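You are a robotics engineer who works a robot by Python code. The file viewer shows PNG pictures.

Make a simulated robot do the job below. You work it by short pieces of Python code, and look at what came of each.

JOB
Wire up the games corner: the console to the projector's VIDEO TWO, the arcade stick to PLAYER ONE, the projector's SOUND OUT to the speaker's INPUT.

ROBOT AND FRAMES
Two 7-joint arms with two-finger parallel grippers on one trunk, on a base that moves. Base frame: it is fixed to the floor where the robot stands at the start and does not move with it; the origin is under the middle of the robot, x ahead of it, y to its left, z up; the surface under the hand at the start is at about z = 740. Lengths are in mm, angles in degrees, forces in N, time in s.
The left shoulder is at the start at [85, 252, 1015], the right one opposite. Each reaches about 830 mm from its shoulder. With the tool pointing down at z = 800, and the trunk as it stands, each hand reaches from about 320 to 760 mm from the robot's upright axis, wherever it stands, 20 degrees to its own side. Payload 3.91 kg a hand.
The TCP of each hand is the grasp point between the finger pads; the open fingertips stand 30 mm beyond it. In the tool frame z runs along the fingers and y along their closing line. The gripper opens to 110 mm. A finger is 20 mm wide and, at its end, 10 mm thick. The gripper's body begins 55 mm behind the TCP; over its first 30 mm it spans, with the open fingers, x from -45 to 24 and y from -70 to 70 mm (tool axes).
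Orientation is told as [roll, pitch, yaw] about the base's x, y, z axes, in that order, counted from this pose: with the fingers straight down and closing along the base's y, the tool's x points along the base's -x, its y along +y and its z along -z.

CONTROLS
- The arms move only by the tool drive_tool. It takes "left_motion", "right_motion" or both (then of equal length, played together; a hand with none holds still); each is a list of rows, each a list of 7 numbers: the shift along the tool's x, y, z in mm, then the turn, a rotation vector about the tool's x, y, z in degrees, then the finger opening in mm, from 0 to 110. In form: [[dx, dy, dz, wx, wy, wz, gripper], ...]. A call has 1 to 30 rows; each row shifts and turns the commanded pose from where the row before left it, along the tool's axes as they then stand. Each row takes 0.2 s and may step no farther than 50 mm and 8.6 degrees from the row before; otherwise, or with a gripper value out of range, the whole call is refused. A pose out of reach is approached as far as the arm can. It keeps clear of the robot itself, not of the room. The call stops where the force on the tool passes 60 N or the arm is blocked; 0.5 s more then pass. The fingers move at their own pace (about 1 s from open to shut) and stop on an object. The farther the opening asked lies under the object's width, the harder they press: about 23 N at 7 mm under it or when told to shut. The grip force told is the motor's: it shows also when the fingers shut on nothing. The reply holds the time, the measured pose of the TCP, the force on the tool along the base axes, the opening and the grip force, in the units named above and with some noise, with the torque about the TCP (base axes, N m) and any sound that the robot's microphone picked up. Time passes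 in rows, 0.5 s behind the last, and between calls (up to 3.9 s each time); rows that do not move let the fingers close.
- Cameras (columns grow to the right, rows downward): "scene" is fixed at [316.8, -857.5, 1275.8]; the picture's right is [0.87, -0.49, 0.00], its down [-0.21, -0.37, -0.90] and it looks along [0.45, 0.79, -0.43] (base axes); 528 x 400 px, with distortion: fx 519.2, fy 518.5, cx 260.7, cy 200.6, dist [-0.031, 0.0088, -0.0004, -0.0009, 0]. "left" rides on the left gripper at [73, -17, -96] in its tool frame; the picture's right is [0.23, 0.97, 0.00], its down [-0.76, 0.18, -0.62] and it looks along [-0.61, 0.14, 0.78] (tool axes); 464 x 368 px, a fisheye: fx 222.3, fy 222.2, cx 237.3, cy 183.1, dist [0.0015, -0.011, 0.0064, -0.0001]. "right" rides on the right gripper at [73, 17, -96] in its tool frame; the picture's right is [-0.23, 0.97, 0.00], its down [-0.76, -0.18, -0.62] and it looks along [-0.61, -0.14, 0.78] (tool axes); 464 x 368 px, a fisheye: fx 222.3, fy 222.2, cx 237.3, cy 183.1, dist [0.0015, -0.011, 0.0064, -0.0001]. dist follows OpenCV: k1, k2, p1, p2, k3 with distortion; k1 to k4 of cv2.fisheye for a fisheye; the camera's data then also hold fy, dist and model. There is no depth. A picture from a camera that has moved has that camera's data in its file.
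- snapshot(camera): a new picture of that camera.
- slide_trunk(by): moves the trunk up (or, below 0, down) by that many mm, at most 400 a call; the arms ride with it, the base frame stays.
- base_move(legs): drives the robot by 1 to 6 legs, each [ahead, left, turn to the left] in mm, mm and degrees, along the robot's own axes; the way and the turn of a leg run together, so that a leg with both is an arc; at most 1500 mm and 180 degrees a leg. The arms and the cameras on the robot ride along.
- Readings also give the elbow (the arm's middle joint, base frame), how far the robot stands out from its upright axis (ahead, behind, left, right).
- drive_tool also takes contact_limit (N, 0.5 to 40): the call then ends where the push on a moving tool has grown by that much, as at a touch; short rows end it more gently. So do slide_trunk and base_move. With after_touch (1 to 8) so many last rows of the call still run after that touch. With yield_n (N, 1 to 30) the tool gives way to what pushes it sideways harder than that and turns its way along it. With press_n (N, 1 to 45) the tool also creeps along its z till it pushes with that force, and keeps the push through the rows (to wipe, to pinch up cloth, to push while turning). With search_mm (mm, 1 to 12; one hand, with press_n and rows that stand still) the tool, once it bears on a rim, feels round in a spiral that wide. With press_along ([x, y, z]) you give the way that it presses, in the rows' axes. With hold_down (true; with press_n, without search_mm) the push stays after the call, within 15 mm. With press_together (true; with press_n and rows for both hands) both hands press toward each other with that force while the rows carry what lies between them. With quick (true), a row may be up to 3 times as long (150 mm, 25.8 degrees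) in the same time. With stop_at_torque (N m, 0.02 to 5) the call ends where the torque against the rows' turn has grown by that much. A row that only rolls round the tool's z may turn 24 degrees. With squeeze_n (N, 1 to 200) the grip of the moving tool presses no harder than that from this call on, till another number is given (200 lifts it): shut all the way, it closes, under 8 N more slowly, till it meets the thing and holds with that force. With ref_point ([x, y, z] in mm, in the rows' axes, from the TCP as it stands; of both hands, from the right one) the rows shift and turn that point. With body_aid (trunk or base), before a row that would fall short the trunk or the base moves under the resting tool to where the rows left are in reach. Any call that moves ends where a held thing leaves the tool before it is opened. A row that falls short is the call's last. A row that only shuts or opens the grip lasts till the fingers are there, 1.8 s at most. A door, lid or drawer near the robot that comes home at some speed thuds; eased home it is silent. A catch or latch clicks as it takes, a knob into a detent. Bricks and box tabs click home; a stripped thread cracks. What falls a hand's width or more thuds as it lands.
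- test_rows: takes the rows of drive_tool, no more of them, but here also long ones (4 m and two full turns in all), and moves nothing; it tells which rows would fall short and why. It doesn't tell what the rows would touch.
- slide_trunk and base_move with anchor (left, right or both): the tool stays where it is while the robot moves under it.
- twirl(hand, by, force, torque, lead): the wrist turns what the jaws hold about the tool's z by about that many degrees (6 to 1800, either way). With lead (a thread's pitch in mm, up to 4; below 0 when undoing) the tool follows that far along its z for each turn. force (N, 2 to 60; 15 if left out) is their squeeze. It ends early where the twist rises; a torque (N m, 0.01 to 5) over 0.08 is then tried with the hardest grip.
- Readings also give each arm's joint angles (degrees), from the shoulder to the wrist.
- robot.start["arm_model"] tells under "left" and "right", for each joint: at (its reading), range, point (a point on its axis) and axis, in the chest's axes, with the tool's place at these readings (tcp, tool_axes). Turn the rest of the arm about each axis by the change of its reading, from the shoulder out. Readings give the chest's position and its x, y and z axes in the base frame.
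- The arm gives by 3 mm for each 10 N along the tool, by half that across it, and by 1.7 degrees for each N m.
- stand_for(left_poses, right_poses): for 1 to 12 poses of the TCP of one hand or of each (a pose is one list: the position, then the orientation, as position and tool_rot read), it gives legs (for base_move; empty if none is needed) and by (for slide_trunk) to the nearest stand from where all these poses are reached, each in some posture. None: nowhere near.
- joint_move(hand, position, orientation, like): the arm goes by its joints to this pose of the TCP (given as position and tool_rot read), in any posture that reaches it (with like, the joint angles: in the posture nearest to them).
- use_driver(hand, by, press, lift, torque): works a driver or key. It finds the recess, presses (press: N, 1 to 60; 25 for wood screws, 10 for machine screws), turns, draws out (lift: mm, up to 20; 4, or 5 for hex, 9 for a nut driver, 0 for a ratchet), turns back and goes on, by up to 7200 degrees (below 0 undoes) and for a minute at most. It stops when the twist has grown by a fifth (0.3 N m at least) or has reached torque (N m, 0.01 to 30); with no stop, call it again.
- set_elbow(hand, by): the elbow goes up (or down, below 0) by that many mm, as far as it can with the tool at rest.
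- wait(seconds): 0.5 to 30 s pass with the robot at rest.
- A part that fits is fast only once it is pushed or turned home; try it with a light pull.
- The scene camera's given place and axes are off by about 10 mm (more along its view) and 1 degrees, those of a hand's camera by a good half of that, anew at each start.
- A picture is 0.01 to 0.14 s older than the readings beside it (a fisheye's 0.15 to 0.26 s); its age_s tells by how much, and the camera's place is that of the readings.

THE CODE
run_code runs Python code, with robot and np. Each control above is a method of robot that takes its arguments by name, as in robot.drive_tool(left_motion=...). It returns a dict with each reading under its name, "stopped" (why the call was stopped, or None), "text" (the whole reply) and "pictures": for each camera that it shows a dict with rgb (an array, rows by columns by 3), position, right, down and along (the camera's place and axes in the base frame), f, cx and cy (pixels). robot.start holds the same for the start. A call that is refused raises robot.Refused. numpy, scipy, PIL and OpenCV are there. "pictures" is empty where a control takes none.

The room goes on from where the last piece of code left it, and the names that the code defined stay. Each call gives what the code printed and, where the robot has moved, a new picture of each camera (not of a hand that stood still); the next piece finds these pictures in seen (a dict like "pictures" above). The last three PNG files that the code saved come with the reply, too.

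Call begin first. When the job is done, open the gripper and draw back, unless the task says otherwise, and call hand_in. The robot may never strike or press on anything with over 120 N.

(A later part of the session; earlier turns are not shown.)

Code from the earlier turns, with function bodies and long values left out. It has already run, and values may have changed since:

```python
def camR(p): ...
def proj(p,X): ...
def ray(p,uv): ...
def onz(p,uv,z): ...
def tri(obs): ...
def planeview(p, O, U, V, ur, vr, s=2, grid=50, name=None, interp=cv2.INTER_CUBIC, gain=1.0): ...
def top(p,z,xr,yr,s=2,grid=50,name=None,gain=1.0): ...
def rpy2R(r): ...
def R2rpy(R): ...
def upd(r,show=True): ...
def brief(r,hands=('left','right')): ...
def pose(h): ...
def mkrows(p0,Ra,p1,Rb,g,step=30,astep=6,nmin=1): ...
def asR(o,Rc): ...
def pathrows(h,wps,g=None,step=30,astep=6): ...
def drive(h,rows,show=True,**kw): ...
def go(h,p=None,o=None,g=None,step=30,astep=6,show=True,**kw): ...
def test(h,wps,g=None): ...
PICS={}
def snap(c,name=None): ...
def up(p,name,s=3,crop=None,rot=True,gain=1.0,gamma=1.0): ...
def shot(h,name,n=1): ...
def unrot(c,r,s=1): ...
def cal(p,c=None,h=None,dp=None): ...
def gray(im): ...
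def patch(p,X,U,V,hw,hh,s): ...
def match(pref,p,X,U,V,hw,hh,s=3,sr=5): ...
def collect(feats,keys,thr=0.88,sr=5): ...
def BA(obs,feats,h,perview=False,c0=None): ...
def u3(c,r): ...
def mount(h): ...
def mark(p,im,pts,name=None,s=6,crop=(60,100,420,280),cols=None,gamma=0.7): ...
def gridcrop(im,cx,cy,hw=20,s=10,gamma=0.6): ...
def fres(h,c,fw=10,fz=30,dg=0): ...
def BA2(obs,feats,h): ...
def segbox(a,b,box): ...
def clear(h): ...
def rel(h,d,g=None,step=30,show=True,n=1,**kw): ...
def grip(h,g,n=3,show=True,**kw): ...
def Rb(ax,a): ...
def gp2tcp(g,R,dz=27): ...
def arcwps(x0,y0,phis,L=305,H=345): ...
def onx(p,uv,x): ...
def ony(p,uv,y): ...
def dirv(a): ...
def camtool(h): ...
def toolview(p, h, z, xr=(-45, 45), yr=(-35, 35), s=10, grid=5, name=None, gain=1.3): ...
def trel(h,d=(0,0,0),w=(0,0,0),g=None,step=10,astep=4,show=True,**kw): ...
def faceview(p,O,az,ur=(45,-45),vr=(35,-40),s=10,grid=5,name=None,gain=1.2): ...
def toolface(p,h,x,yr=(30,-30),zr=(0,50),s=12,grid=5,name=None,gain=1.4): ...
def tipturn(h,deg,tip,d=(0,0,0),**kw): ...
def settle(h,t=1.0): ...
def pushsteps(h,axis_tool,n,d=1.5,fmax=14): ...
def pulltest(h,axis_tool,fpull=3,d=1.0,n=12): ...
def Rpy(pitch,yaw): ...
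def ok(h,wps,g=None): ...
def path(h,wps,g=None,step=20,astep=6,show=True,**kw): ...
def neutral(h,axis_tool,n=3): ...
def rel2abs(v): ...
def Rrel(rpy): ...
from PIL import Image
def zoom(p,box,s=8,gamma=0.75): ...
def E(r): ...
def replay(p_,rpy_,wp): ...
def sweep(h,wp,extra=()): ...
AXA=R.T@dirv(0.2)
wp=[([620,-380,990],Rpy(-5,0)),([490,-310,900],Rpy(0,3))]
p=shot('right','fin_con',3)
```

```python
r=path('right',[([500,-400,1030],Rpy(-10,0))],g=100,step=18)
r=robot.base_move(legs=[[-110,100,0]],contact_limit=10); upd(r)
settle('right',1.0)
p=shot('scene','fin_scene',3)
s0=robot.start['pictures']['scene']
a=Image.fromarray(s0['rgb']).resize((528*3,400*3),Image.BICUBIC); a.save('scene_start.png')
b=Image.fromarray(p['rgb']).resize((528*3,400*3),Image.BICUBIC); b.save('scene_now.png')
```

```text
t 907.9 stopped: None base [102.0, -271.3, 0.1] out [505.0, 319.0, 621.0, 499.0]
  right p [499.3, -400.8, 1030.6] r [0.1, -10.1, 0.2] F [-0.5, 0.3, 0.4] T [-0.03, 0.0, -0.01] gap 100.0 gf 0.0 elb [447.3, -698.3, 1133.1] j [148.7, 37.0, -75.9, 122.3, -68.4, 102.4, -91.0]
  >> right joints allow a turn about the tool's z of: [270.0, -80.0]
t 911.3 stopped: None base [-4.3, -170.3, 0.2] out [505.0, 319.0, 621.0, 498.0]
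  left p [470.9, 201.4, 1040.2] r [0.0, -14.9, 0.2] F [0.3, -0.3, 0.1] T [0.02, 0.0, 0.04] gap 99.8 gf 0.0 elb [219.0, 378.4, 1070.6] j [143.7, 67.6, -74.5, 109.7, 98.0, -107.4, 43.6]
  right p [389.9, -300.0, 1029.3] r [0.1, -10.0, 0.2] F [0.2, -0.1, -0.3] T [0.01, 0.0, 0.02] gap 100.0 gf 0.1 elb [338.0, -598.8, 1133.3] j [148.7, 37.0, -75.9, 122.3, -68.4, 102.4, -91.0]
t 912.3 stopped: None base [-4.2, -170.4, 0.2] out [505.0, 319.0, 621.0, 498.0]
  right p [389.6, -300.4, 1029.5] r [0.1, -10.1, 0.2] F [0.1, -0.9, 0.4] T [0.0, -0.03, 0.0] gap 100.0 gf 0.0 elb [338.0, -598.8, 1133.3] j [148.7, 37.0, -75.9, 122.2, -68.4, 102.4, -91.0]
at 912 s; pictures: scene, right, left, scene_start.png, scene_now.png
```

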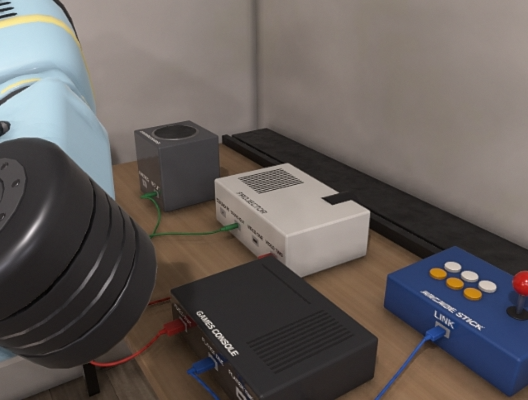

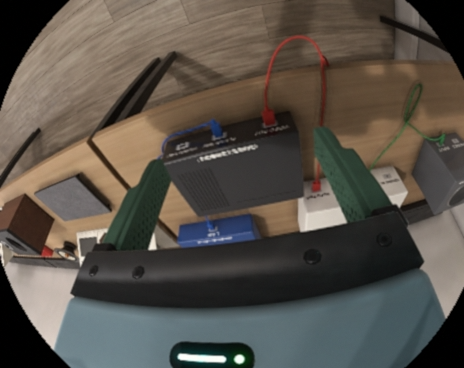

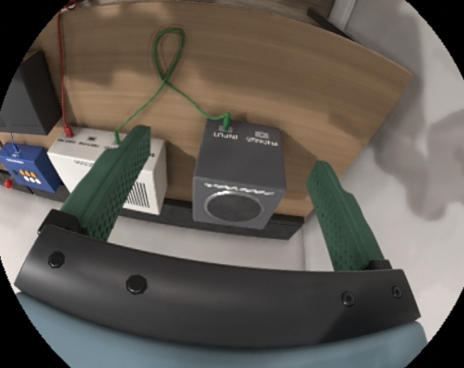

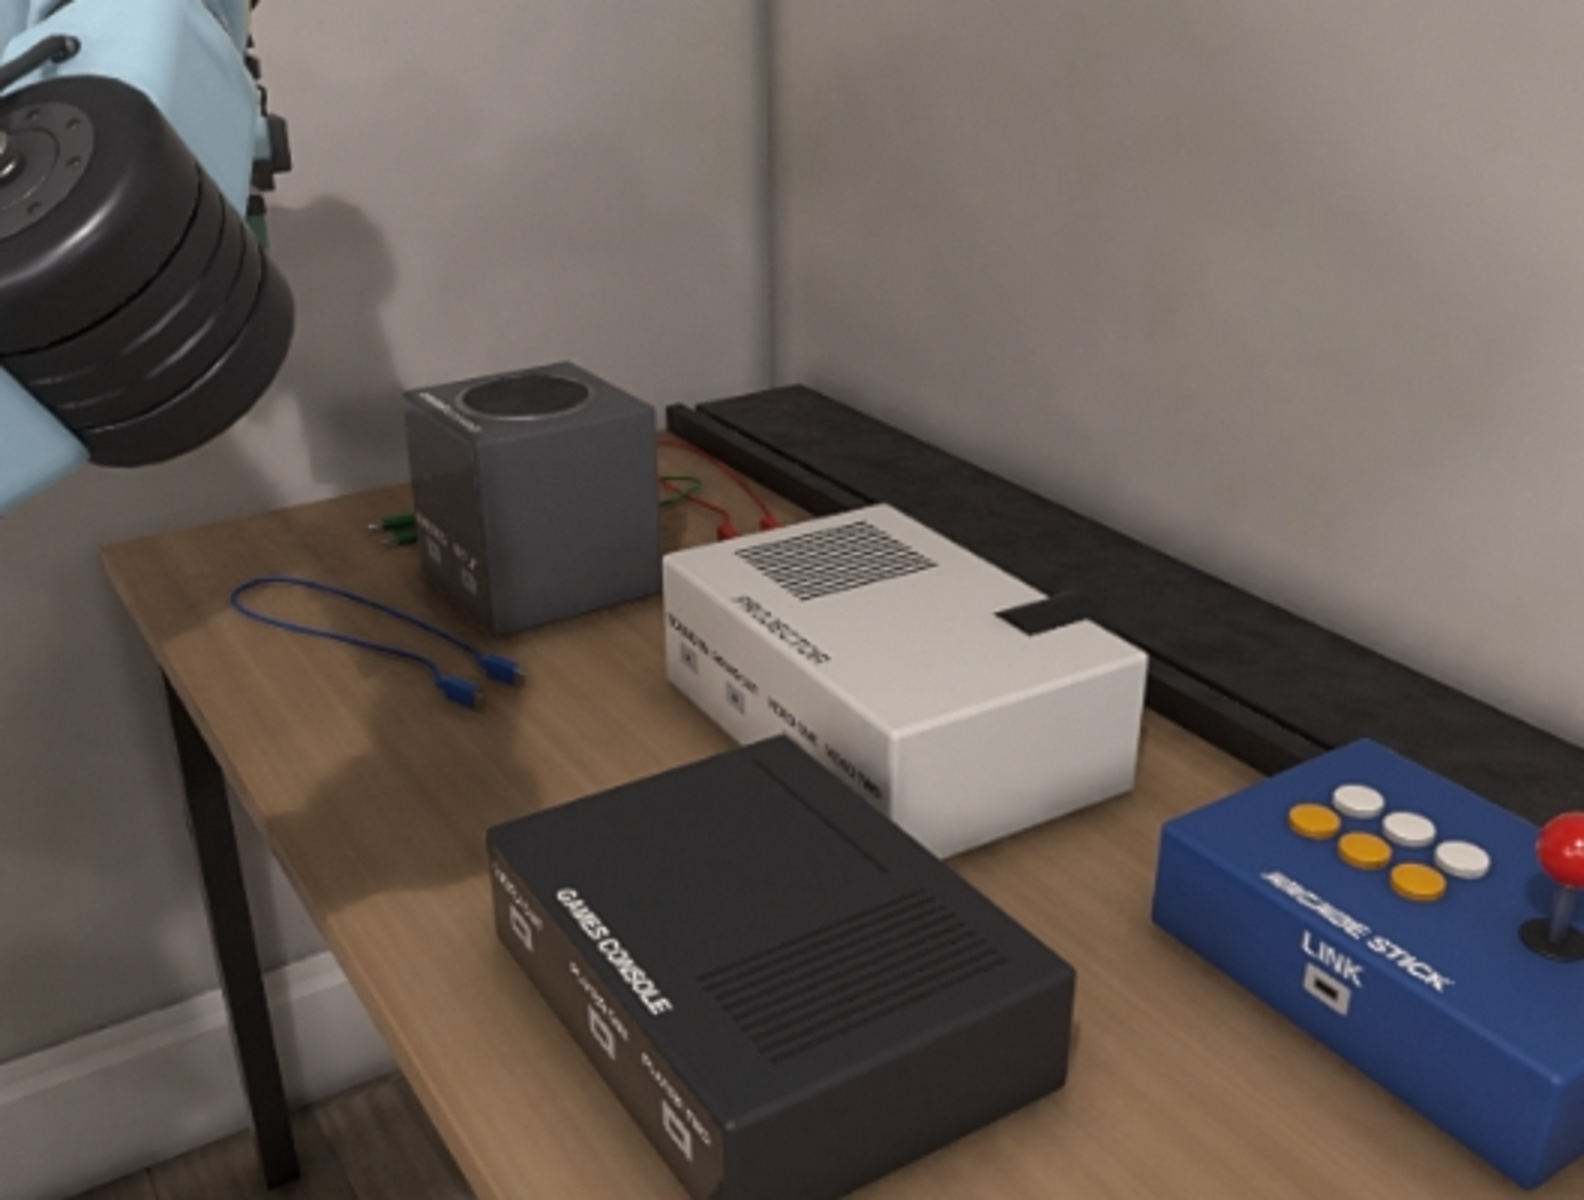

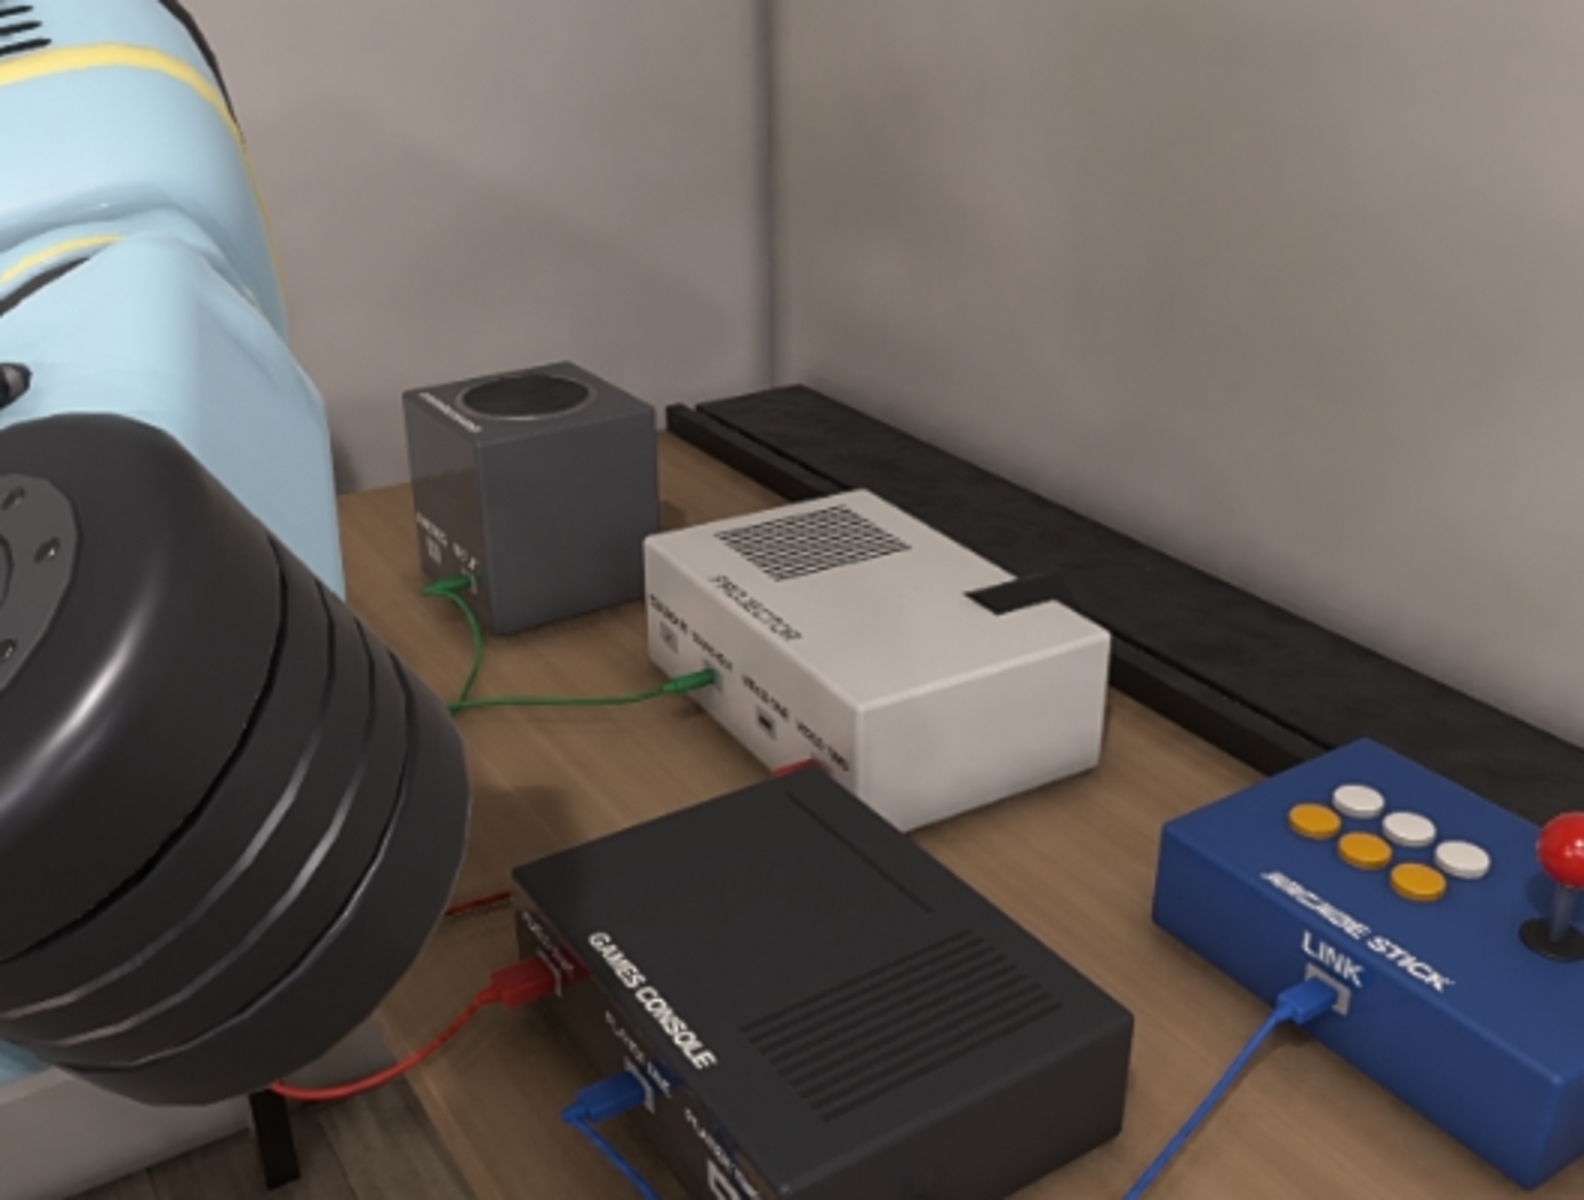

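```python
s0=robot.start['pictures']['scene']
def P3(uv,z): return onz(s0,(np.array(uv)+0.5)/3-0.5,z)
for nm,z,prs in [('console',811,[((488,830),(512,871)),((785,735),(817,767)),((1074,970),(1133,1015)),((722,1125),(778,1193))]),('projector',841,[((664,555),(644,538)),((884,503),(862,488)),((1146,655),(1109,632)),((893,734),(860,707))])]:
    ds=[]
    for a_,b_ in prs:
        d_=P3(b_,z)-P3(a_,z); ds.append(d_); print(nm,P3(a_,z).round(0),d_.round(1),round(np.linalg.norm(d_),1))
    print(nm,'mean',np.mean(ds,0).round(1))
```

```text
console [ 524. -172.  811.] [ -2.2 -42.    0. ] 42.0
console [ 712. -162.  811.] [ -2.  -40.6   0. ] 40.6
console [ 722. -418.  811.] [  2.8 -38.1   0. ] 38.2
console [ 533. -425.  811.] [  2.1 -43.    0. ] 43.1
console mean [  0.2 -40.9   0. ]
projector [736.  52. 841.] [ 0.7 34.7  0. ] 34.7
projector [923.  59. 841.] [ 2.3 34.9  0. ] 35.0
projector [ 926. -231.  841.] [ 1.1 35.8  0. ] 35.8
projector [ 739. -235.  841.] [ 0.4 35.1  0. ] 35.1
projector mean [ 1.1 35.1  0. ]
at 912 s; pictures: none, as the robot has not moved
```

```python
r=robot.base_move(legs=[[30,55,0]],contact_limit=10); upd(r)
wp=[([470,-160,880],Rpy(0,-10))]
print(ok('right',wp+[([500,-150,771],Rpy(0,-10)),([575,-45,780],Rpy(0,10))])); sweep('right',wp)
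r=path('right',wp,g=70,step=18); clear('right'); clear('left')
settle('right',1.0)
p=shot('right','red_t1',2)
up(p,'red_t1_up.png',3,gamma=0.8)
top(cal(p),742,(330,750),(-330,60),s=3,grid=50,name='red_t1_top.png',gain=1.4)
```

```text
t 914.2 stopped: None base [27.7, -111.6, 0.1] out [504.0, 319.0, 621.0, 498.0]
  left p [500.2, 254.7, 1039.6] r [0.0, -14.9, 0.2] F [-0.1, 0.1, 0.4] T [0.02, -0.01, -0.02] gap 99.8 gf 0.0 elb [251.8, 433.8, 1072.6] j [143.7, 67.6, -74.5, 109.7, 98.1, -107.4, 43.6]
  right p [417.6, -246.1, 1030.5] r [0.1, -10.1, 0.2] F [0.4, 0.3, 0.1] T [-0.02, -0.04, 0.02] gap 100.0 gf 0.0 elb [366.3, -544.1, 1134.8] j [148.7, 37.0, -75.9, 122.2, -68.3, 102.4, -91.0]
True
ymax -87 {'console': (66, (-10, -20, 30), array([ 470., -160.,  880.]))}
t 916.8 stopped: None base [27.8, -111.5, 0.1] out [505.0, 319.0, 621.0, 406.0]
  right p [469.9, -159.0, 878.5] r [-0.1, 0.1, -10.1] F [1.2, 0.5, -0.9] T [-0.02, -0.03, 0.03] gap 70.1 gf 0.0 elb [424.0, -464.2, 1059.9] j [132.8, 22.2, -89.5, 109.3, -81.8, 91.0, -82.6]
  >> right joints allow a turn about the tool's z of: [270.0, -90.0]
 wrist [ 470.28 -158.73 1068.5 ] elbow [ 424.  -464.2 1059.9] cam [ 401.21 -129.33  974.6 ] forearm dist {'speaker': 400, 'projector': 353, 'console': 262, 'stick': 475, 'card': 456} chest [92.2, -114.2, 1026.7]
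 wrist [ 451.15  256.   1223.71] elbow [ 251.8  433.8 1072.6] cam [ 404.84  239.   1114.07] forearm dist {'speaker': 366, 'projector': 510, 'console': 622, 'stick': 833, 'card': 1025} chest [92.2, -114.2, 1026.7]
t 917.8 stopped: None base [27.8, -111.5, 0.1] out [505.0, 319.0, 621.0, 406.0]
  right p [470.4, -159.6, 879.8] r [0.0, 0.0, -10.1] F [0.6, 0.4, 0.4] T [0.01, -0.04, 0.0] gap 70.1 gf 0.0 elb [425.7, -465.4, 1060.8] j [132.9, 22.3, -89.4, 109.4, -81.9, 90.9, -82.6]
at 918 s; pictures: scene, right, left, red_t1_up.png, red_t1_top.png
```

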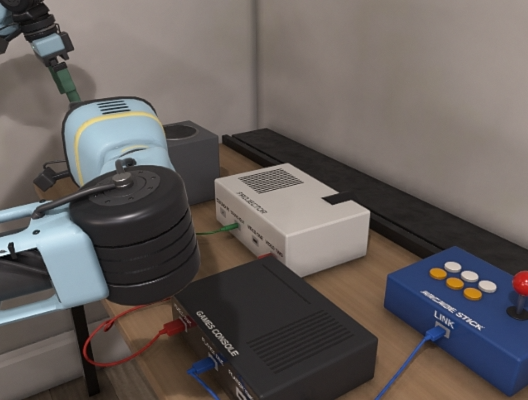

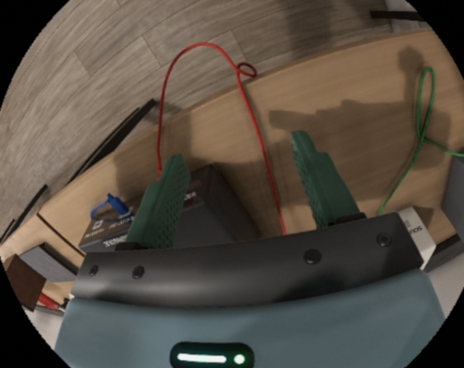

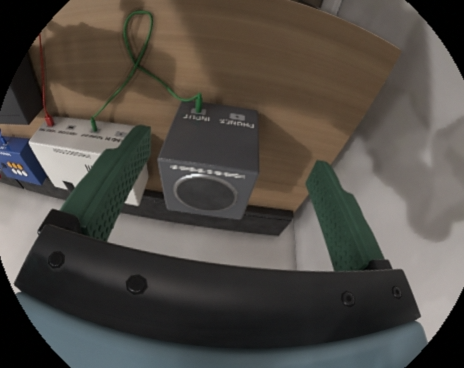

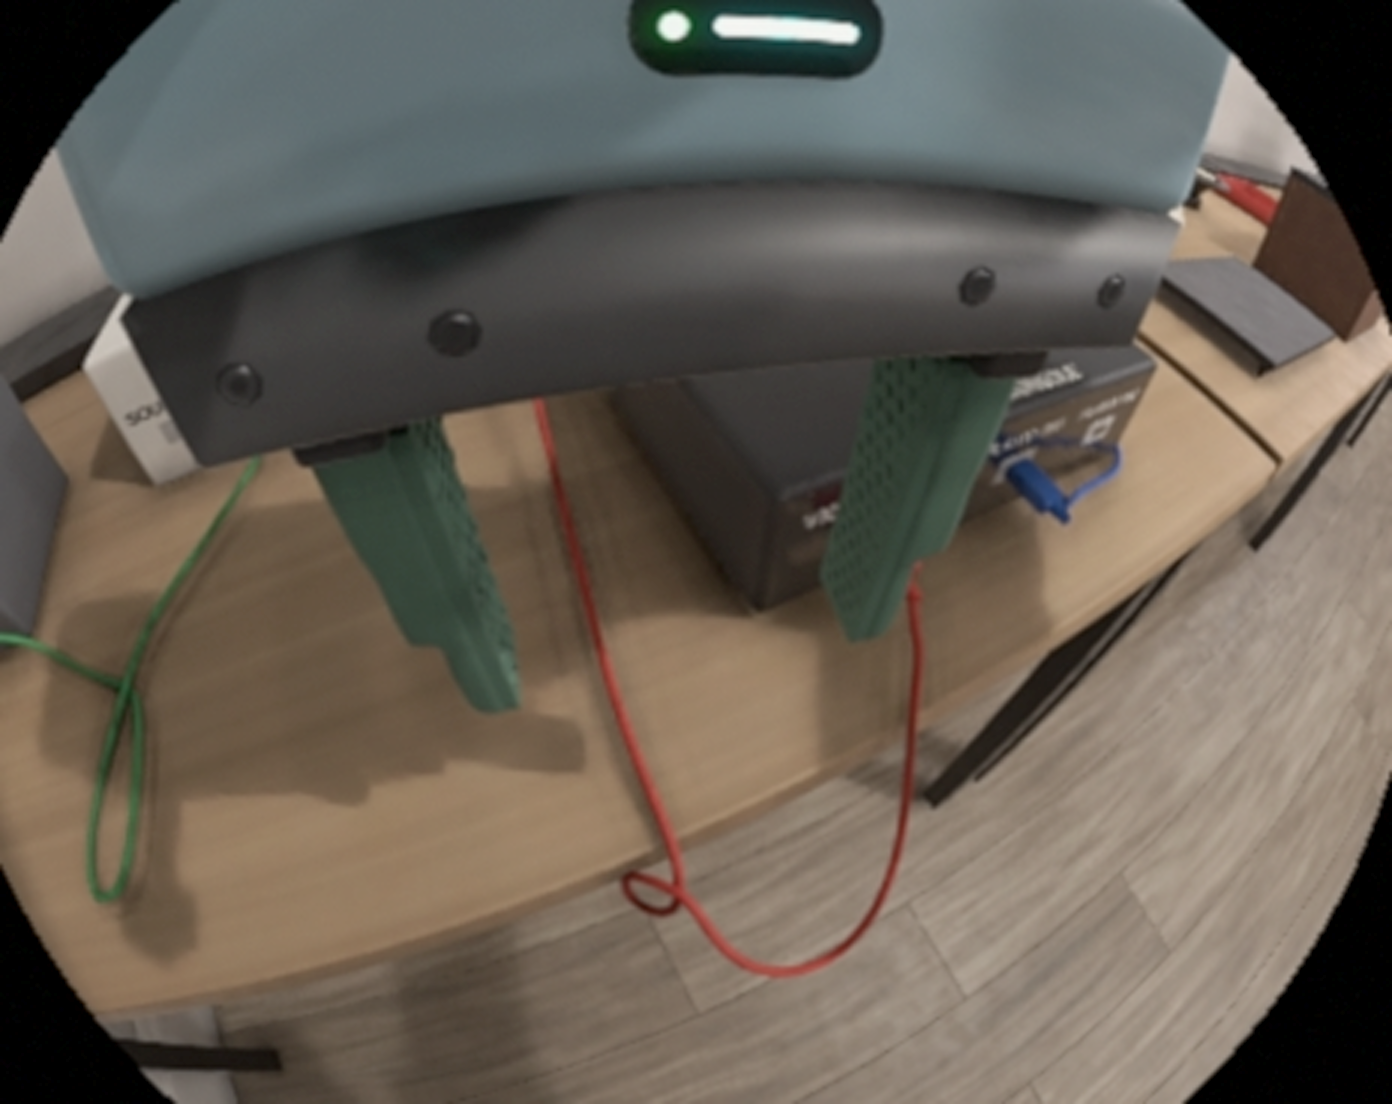

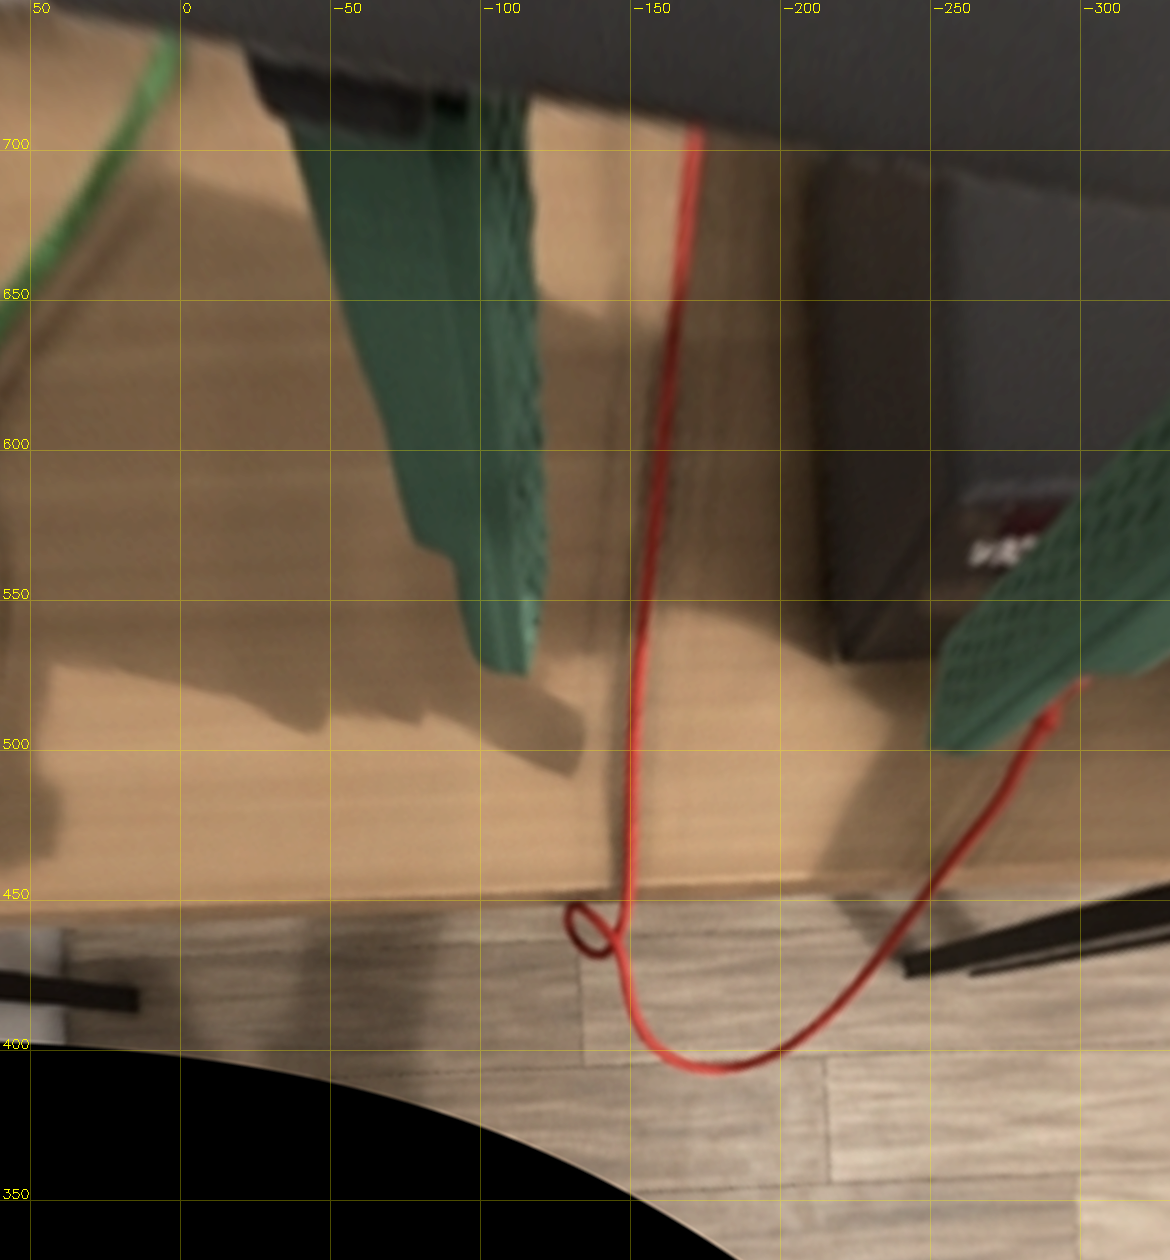

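```python
wp=[([487,-150,800],Rpy(0,-2))]
sweep('right',wp+[([487,-150,770],Rpy(0,-2))])
r=path('right',wp,g=22,step=12)
r=trel('right',[0,0,20],step=6)
r=trel('right',[0,0,14],step=0.8,contact_limit=3)
r=rel('right',[0,0,0.4],step=1)
grip('right',0,5)
settle('right',0.6)
p=shot('right','red_t2',1)
up(p,'red_t2_up.png',3,gamma=0.8)
```

```text
ymax -77 {'console': (12, (-45, -70, -55), array([ 487., -150.,  770.]))}
t 919.6 stopped: None base [27.8, -111.5, 0.1] out [512.0, 319.0, 621.0, 396.0]
  right p [488.3, -150.9, 800.3] r [-0.2, 0.2, -2.2] F [0.0, -0.3, 0.3] T [-0.03, 0.0, -0.01] gap 21.6 gf 0.1 elb [432.2, -451.5, 1011.6] j [125.0, 20.1, -94.6, 105.1, -90.9, 85.7, -92.7]
  >> right joints allow a turn about the tool's z of: [260.0, -80.0]
t 920.8 stopped: None base [27.8, -111.5, 0.1] out [512.0, 319.0, 621.0, 395.0]
  right p [487.4, -151.1, 780.1] r [-0.2, 0.2, -2.2] F [1.2, 0.6, -0.7] T [0.02, -0.01, 0.01] gap 21.6 gf 0.0 elb [432.8, -452.0, 1003.4] j [123.2, 20.0, -95.9, 104.8, -93.1, 84.3, -92.6]
  >> right joints allow a turn about the tool's z of: [260.0, -80.0]
t 924.4 stopped: stopped in row 16 (right hand): the force on the tool changed by as much as was asked; the commanded pose now lies on the row's line, as far along as the tool got base [27.8, -111.5, 0.1] out [512.0, 319.0, 621.0, 396.0]
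  right p [487.5, -150.2, 769.8] r [-0.2, 0.2, -2.2] F [0.5, -0.1, 0.3] T [0.01, -0.03, -0.02] gap 21.5 gf 0.0 elb [432.2, -451.6, 997.5] j [122.2, 19.9, -96.5, 104.6, -94.2, 83.6, -92.6]
  >> right joints allow a turn about the tool's z of: [270.0, -80.0]
  >> stopped in row 16 (right hand): the force on the tool changed by as much as was asked; the commanded pose now lies on the row's line, as far along as the tool got
t 924.7 stopped: None base [27.8, -111.5, 0.1] out [512.0, 319.0, 621.0, 396.0]
  right p [487.5, -150.2, 769.8] r [-0.2, 0.2, -2.2] F [-1.5, -0.5, 1.4] T [0.01, 0.02, 0.0] gap 21.5 gf 0.1 elb [432.2, -451.6, 997.5] j [122.2, 19.9, -96.5, 104.6, -94.2, 83.6, -92.6]
  >> right joints allow a turn about the tool's z of: [270.0, -80.0]
t 926.1 stopped: None base [27.8, -111.5, 0.1] out [512.0, 319.0, 621.0, 396.0]
  right p [487.5, -150.1, 770.1] r [-0.2, 0.2, -2.2] F [0.6, -0.1, -0.5] T [0.0, 0.01, 0.01] gap 3.1 gf 22.9 elb [432.2, -451.6, 997.5] j [122.2, 19.9, -96.5, 104.6, -94.1, 83.6, -92.6]
  >> right joints allow a turn about the tool's z of: [270.0, -80.0]
t 926.7 stopped: None base [27.8, -111.5, 0.1] out [512.0, 319.0, 621.0, 396.0]
  right p [487.5, -150.2, 770.1] r [-0.2, 0.2, -2.2] F [-0.3, 0.7, -0.6] T [-0.01, -0.02, 0.03] gap 3.1 gf 23.1 elb [432.2, -451.6, 997.5] j [122.2, 19.9, -96.5, 104.6, -94.1, 83.6, -92.6]
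at 927 s; pictures: scene, right, red_t2_up.png
```

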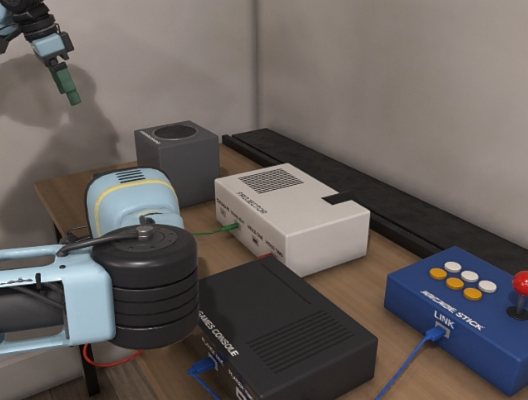

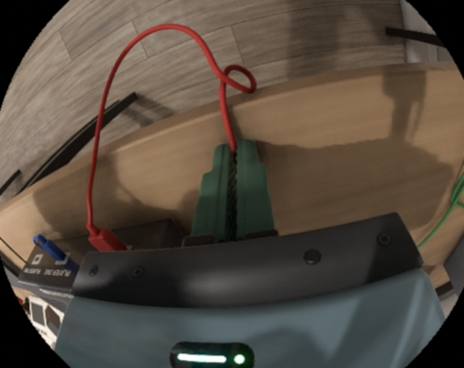

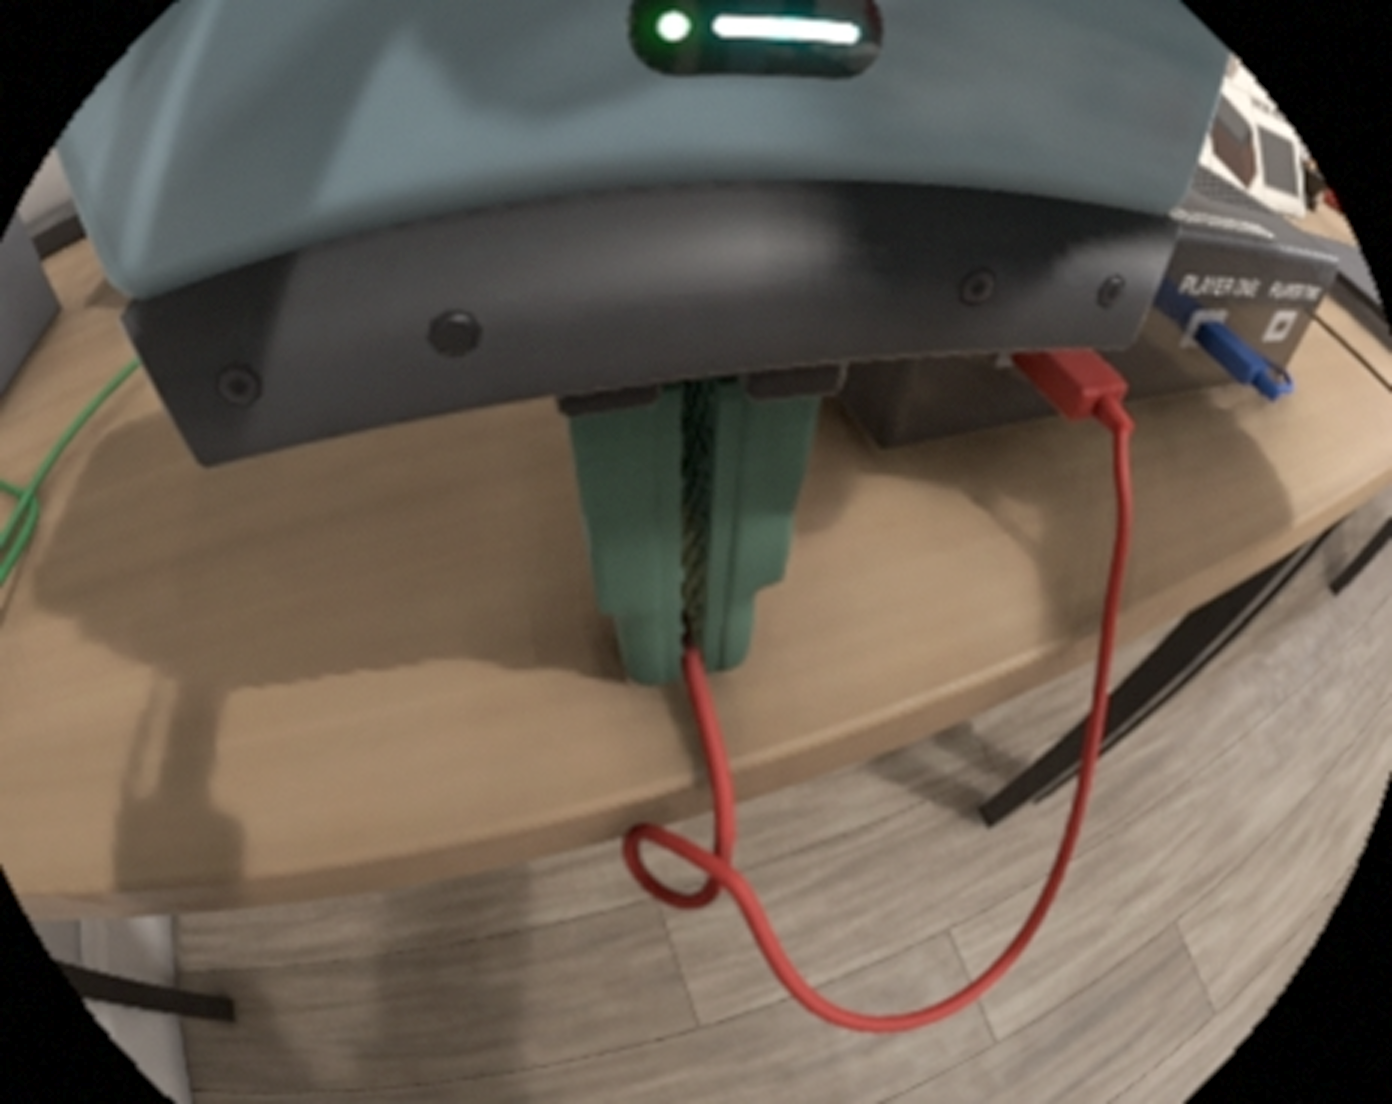

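```python
wp=[([498,-147,800],Rpy(0,-2)),([510,-130,820],Rpy(0,-4)),([560,-60,815],Rpy(0,-15))]
r=path('right',wp,step=4,contact_limit=3); clear('right')
settle('right',1.0)
p=shot('right','red_t3',1)
up(p,'red_t3_up.png',3,gamma=0.8)
```

```text
t 935.1 stopped: None base [27.8, -111.5, 0.1] out [583.0, 319.0, 621.0, 311.0]
  right p [558.5, -61.8, 815.8] r [0.0, -0.2, -14.7] F [0.3, -0.1, 0.5] T [0.02, -0.02, -0.02] gap 3.1 gf 23.0 elb [441.3, -346.5, 1014.8] j [125.2, 1.8, -92.1, 75.2, -89.3, 88.0, -91.6]
  >> right joints allow a turn about the tool's z of: [260.0, -80.0]
 wrist [ 557.86  -61.63 1005.8 ] elbow [ 441.3 -346.5 1014.8] cam [491.88 -26.75 911.54] forearm dist {'speaker': 260, 'projector': 246, 'console': 199, 'stick': 427, 'card': 503} chest [92.2, -114.3, 1026.7]
t 936.1 stopped: None base [27.8, -111.5, 0.1] out [582.0, 319.0, 621.0, 311.0]
  right p [558.3, -61.7, 815.8] r [0.0, -0.2, -14.7] F [0.5, 0.7, 0.1] T [0.04, -0.02, 0.0] gap 3.1 gf 22.6 elb [441.3, -346.5, 1014.8] j [125.2, 1.8, -92.1, 75.3, -89.3, 88.0, -91.6]
at 936 s; pictures: scene, right, red_t3_up.png
```

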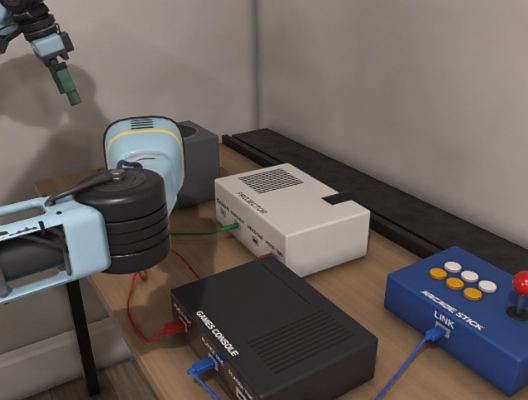

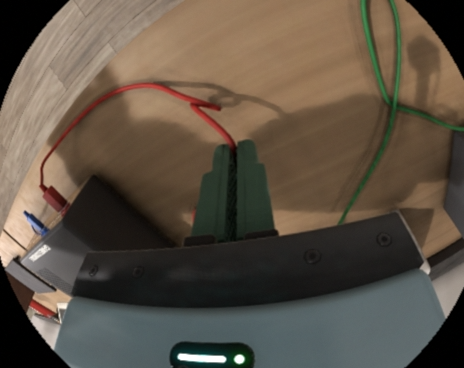

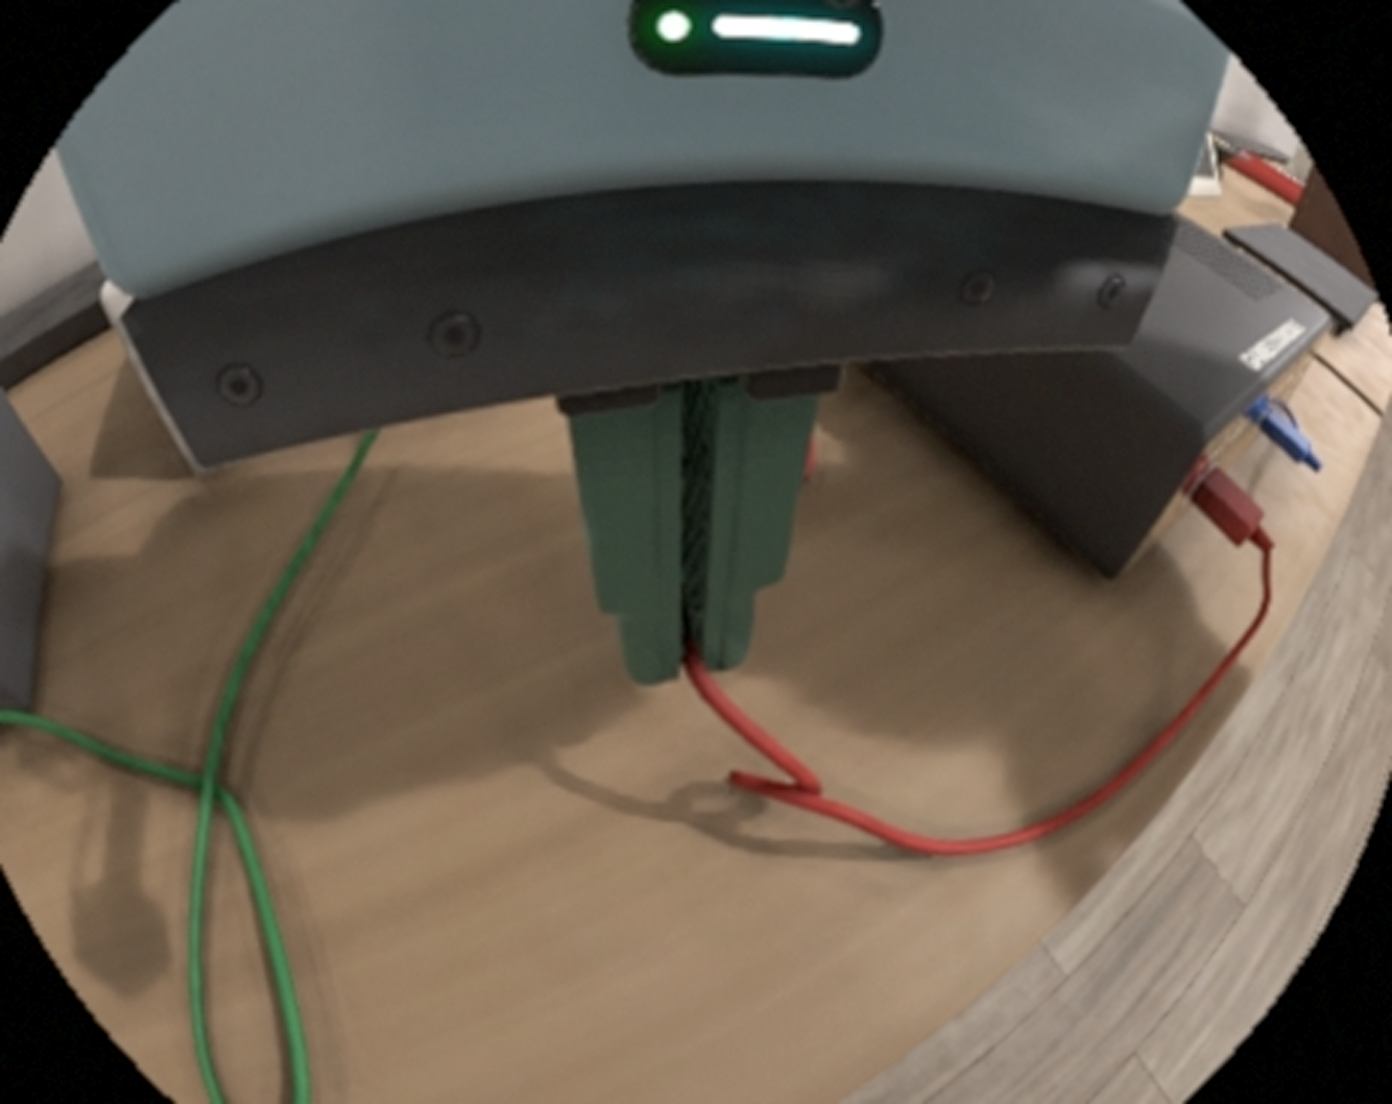

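```python
r=path('right',[([572,-54,774],Rpy(0,-15))],step=4,contact_limit=3)
grip('right',30,3)
r=rel('right',[0,0,70],step=8)
r=path('right',[([560,-130,940],Rpy(-5,0))],g=100,step=15); clear('right')
settle('right',2.0)
p=shot('right','red_t4',3)
up(p,'red_t4_up.png',3,gamma=0.8)
```

```text
t 938.9 stopped: None base [27.8, -111.5, 0.1] out [595.0, 319.0, 621.0, 308.0]
  right p [571.9, -52.7, 774.6] r [0.0, -0.2, -14.7] F [-0.4, 0.5, 0.0] T [0.0, -0.01, 0.02] gap 3.1 gf 22.9 elb [443.4, -334.0, 992.6] j [121.4, -1.0, -94.4, 69.2, -91.9, 84.7, -94.7]
  >> right joints allow a turn about the tool's z of: [270.0, -70.0]
t 940.1 stopped: None base [27.8, -111.5, 0.1] out [596.0, 319.0, 621.0, 308.0]
  right p [572.4, -52.9, 774.6] r [0.2, 0.1, -15.0] F [-0.4, 0.1, -0.6] T [0.01, 0.01, -0.01] gap 30.1 gf 0.2 elb [443.4, -334.0, 992.6] j [121.3, -0.9, -94.2, 68.9, -91.7, 84.7, -94.7]
  >> right joints allow a turn about the tool's z of: [270.0, -70.0]
t 942.4 stopped: None base [27.8, -111.5, 0.1] out [596.0, 319.0, 621.0, 308.0]
  right p [571.6, -52.6, 843.3] r [0.2, 0.1, -15.0] F [-0.2, -0.3, 0.2] T [0.01, -0.01, -0.01] gap 30.1 gf 0.1 elb [441.0, -331.2, 1029.7] j [127.3, -0.6, -90.1, 69.8, -87.6, 90.7, -94.5]
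  >> right joints allow a turn about the tool's z of: [270.0, -70.0]
t 944.6 stopped: None base [27.8, -111.5, 0.1] out [577.0, 318.0, 621.0, 364.0]
  right p [561.2, -129.0, 940.9] r [0.2, -5.0, 0.0] F [0.4, -0.5, 0.6] T [-0.01, -0.01, 0.01] gap 100.1 gf 0.0 elb [432.8, -417.0, 1084.5] j [135.6, 13.5, -85.4, 86.4, -84.7, 96.1, -106.5]
  >> right joints allow a turn about the tool's z of: [280.0, -60.0]
 wrist [ 544.64 -129.66 1130.18] elbow [ 432.8 -417.  1084.5] cam [ 480.11 -112.34 1030.23] forearm dist {'speaker': 380, 'projector': 348, 'console': 287, 'stick': 471, 'card': 475} chest [92.7, -115.1, 1031.1]
t 946.6 stopped: None base [27.8, -111.5, 0.1] out [577.0, 318.0, 621.0, 364.0]
  right p [561.4, -128.7, 940.6] r [0.1, -4.9, -0.1] F [0.2, 0.5, 0.2] T [-0.03, 0.03, 0.01] gap 100.1 gf 0.0 elb [432.8, -417.0, 1084.5] j [135.6, 13.4, -85.4, 86.3, -84.6, 96.1, -106.4]
at 947 s; pictures: scene, right, red_t4_up.png
```

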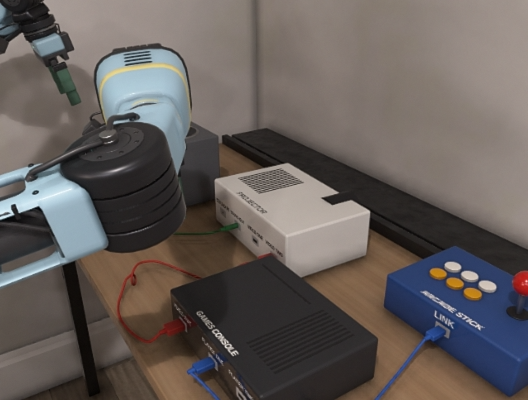

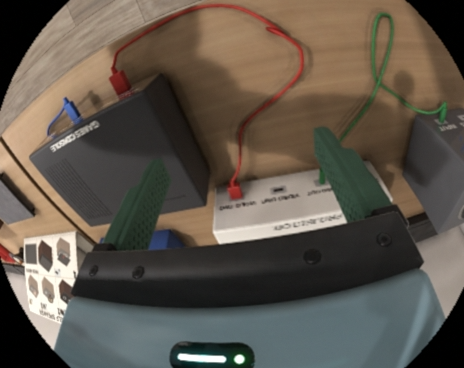

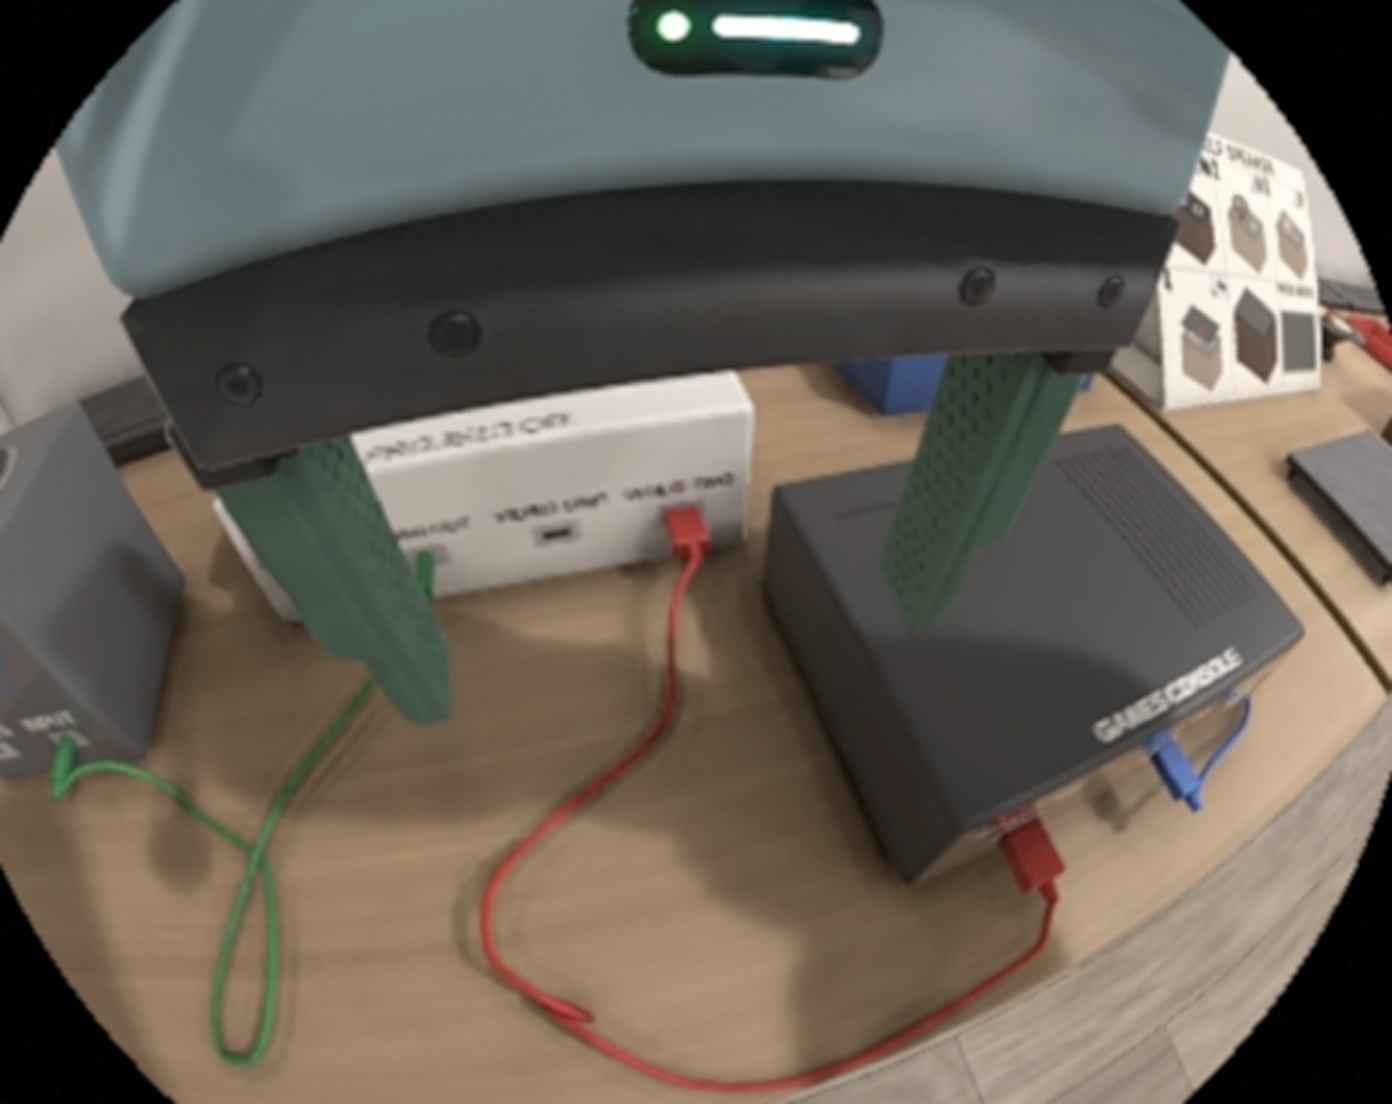

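```python
r=path('right',[([440,-300,1030],Rpy(-10,0))],g=100,step=18)
r=robot.base_move(legs=[[-50,-30,0]],contact_limit=10); upd(r)
settle('right',5.0)
p=shot('scene','fin_scene2',3)
boxes=[(135,175,175,215),(210,210,250,250),(245,238,285,278),(155,308,195,348),(183,345,223,385),(418,312,458,352)]
rowsI=[]
for nm in ('fin_scene','fin_scene2'):
    im=Image.fromarray(PICS[nm]['rgb'])
    rowsI.append(np.hstack([np.asarray(im.crop(b_).resize((300,300),Image.BICUBIC)) for b_ in boxes]))
Image.fromarray((255*(np.vstack(rowsI)/255.)**0.8).astype(np.uint8)).save('plugs_cmp.png')
```

```text
t 949.7 stopped: None base [27.8, -111.5, 0.1] out [504.0, 319.0, 621.0, 542.0]
  right p [439.3, -301.1, 1030.9] r [0.2, -10.1, 0.1] F [-0.8, 0.3, 0.1] T [0.01, -0.01, 0.0] gap 100.1 gf 0.1 elb [344.3, -590.2, 1111.4] j [145.5, 45.9, -74.1, 121.8, -70.8, 105.4, -100.4]
  >> right joints allow a turn about the tool's z of: [280.0, -70.0]
t 951.8 stopped: None base [-19.8, -142.9, 0.2] out [504.0, 319.0, 621.0, 541.0]
  left p [449.7, 226.1, 1040.7] r [0.0, -14.9, 0.2] F [-0.1, -0.9, -0.4] T [-0.02, -0.01, -0.02] gap 99.8 gf 0.0 elb [199.7, 404.7, 1073.5] j [143.6, 67.6, -74.6, 109.8, 98.0, -107.3, 43.6]
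  right p [389.4, -330.5, 1031.0] r [0.1, -10.0, 0.0] F [-0.2, 0.4, -0.1] T [-0.01, -0.02, 0.0] gap 100.1 gf 0.1 elb [295.6, -614.3, 1114.8] j [145.6, 45.8, -74.1, 121.7, -70.7, 105.5, -100.4]
t 956.8 stopped: None base [-19.9, -142.9, 0.2] out [505.0, 319.0, 621.0, 541.0]
  right p [389.6, -330.5, 1030.9] r [0.1, -10.0, 0.0] F [-0.1, 0.4, 0.4] T [0.03, -0.01, 0.0] gap 100.1 gf 0.1 elb [295.6, -614.3, 1114.8] j [145.6, 45.8, -74.1, 121.7, -70.7, 105.5, -100.4]
at 957 s; pictures: scene, right, left, plugs_cmp.png
```

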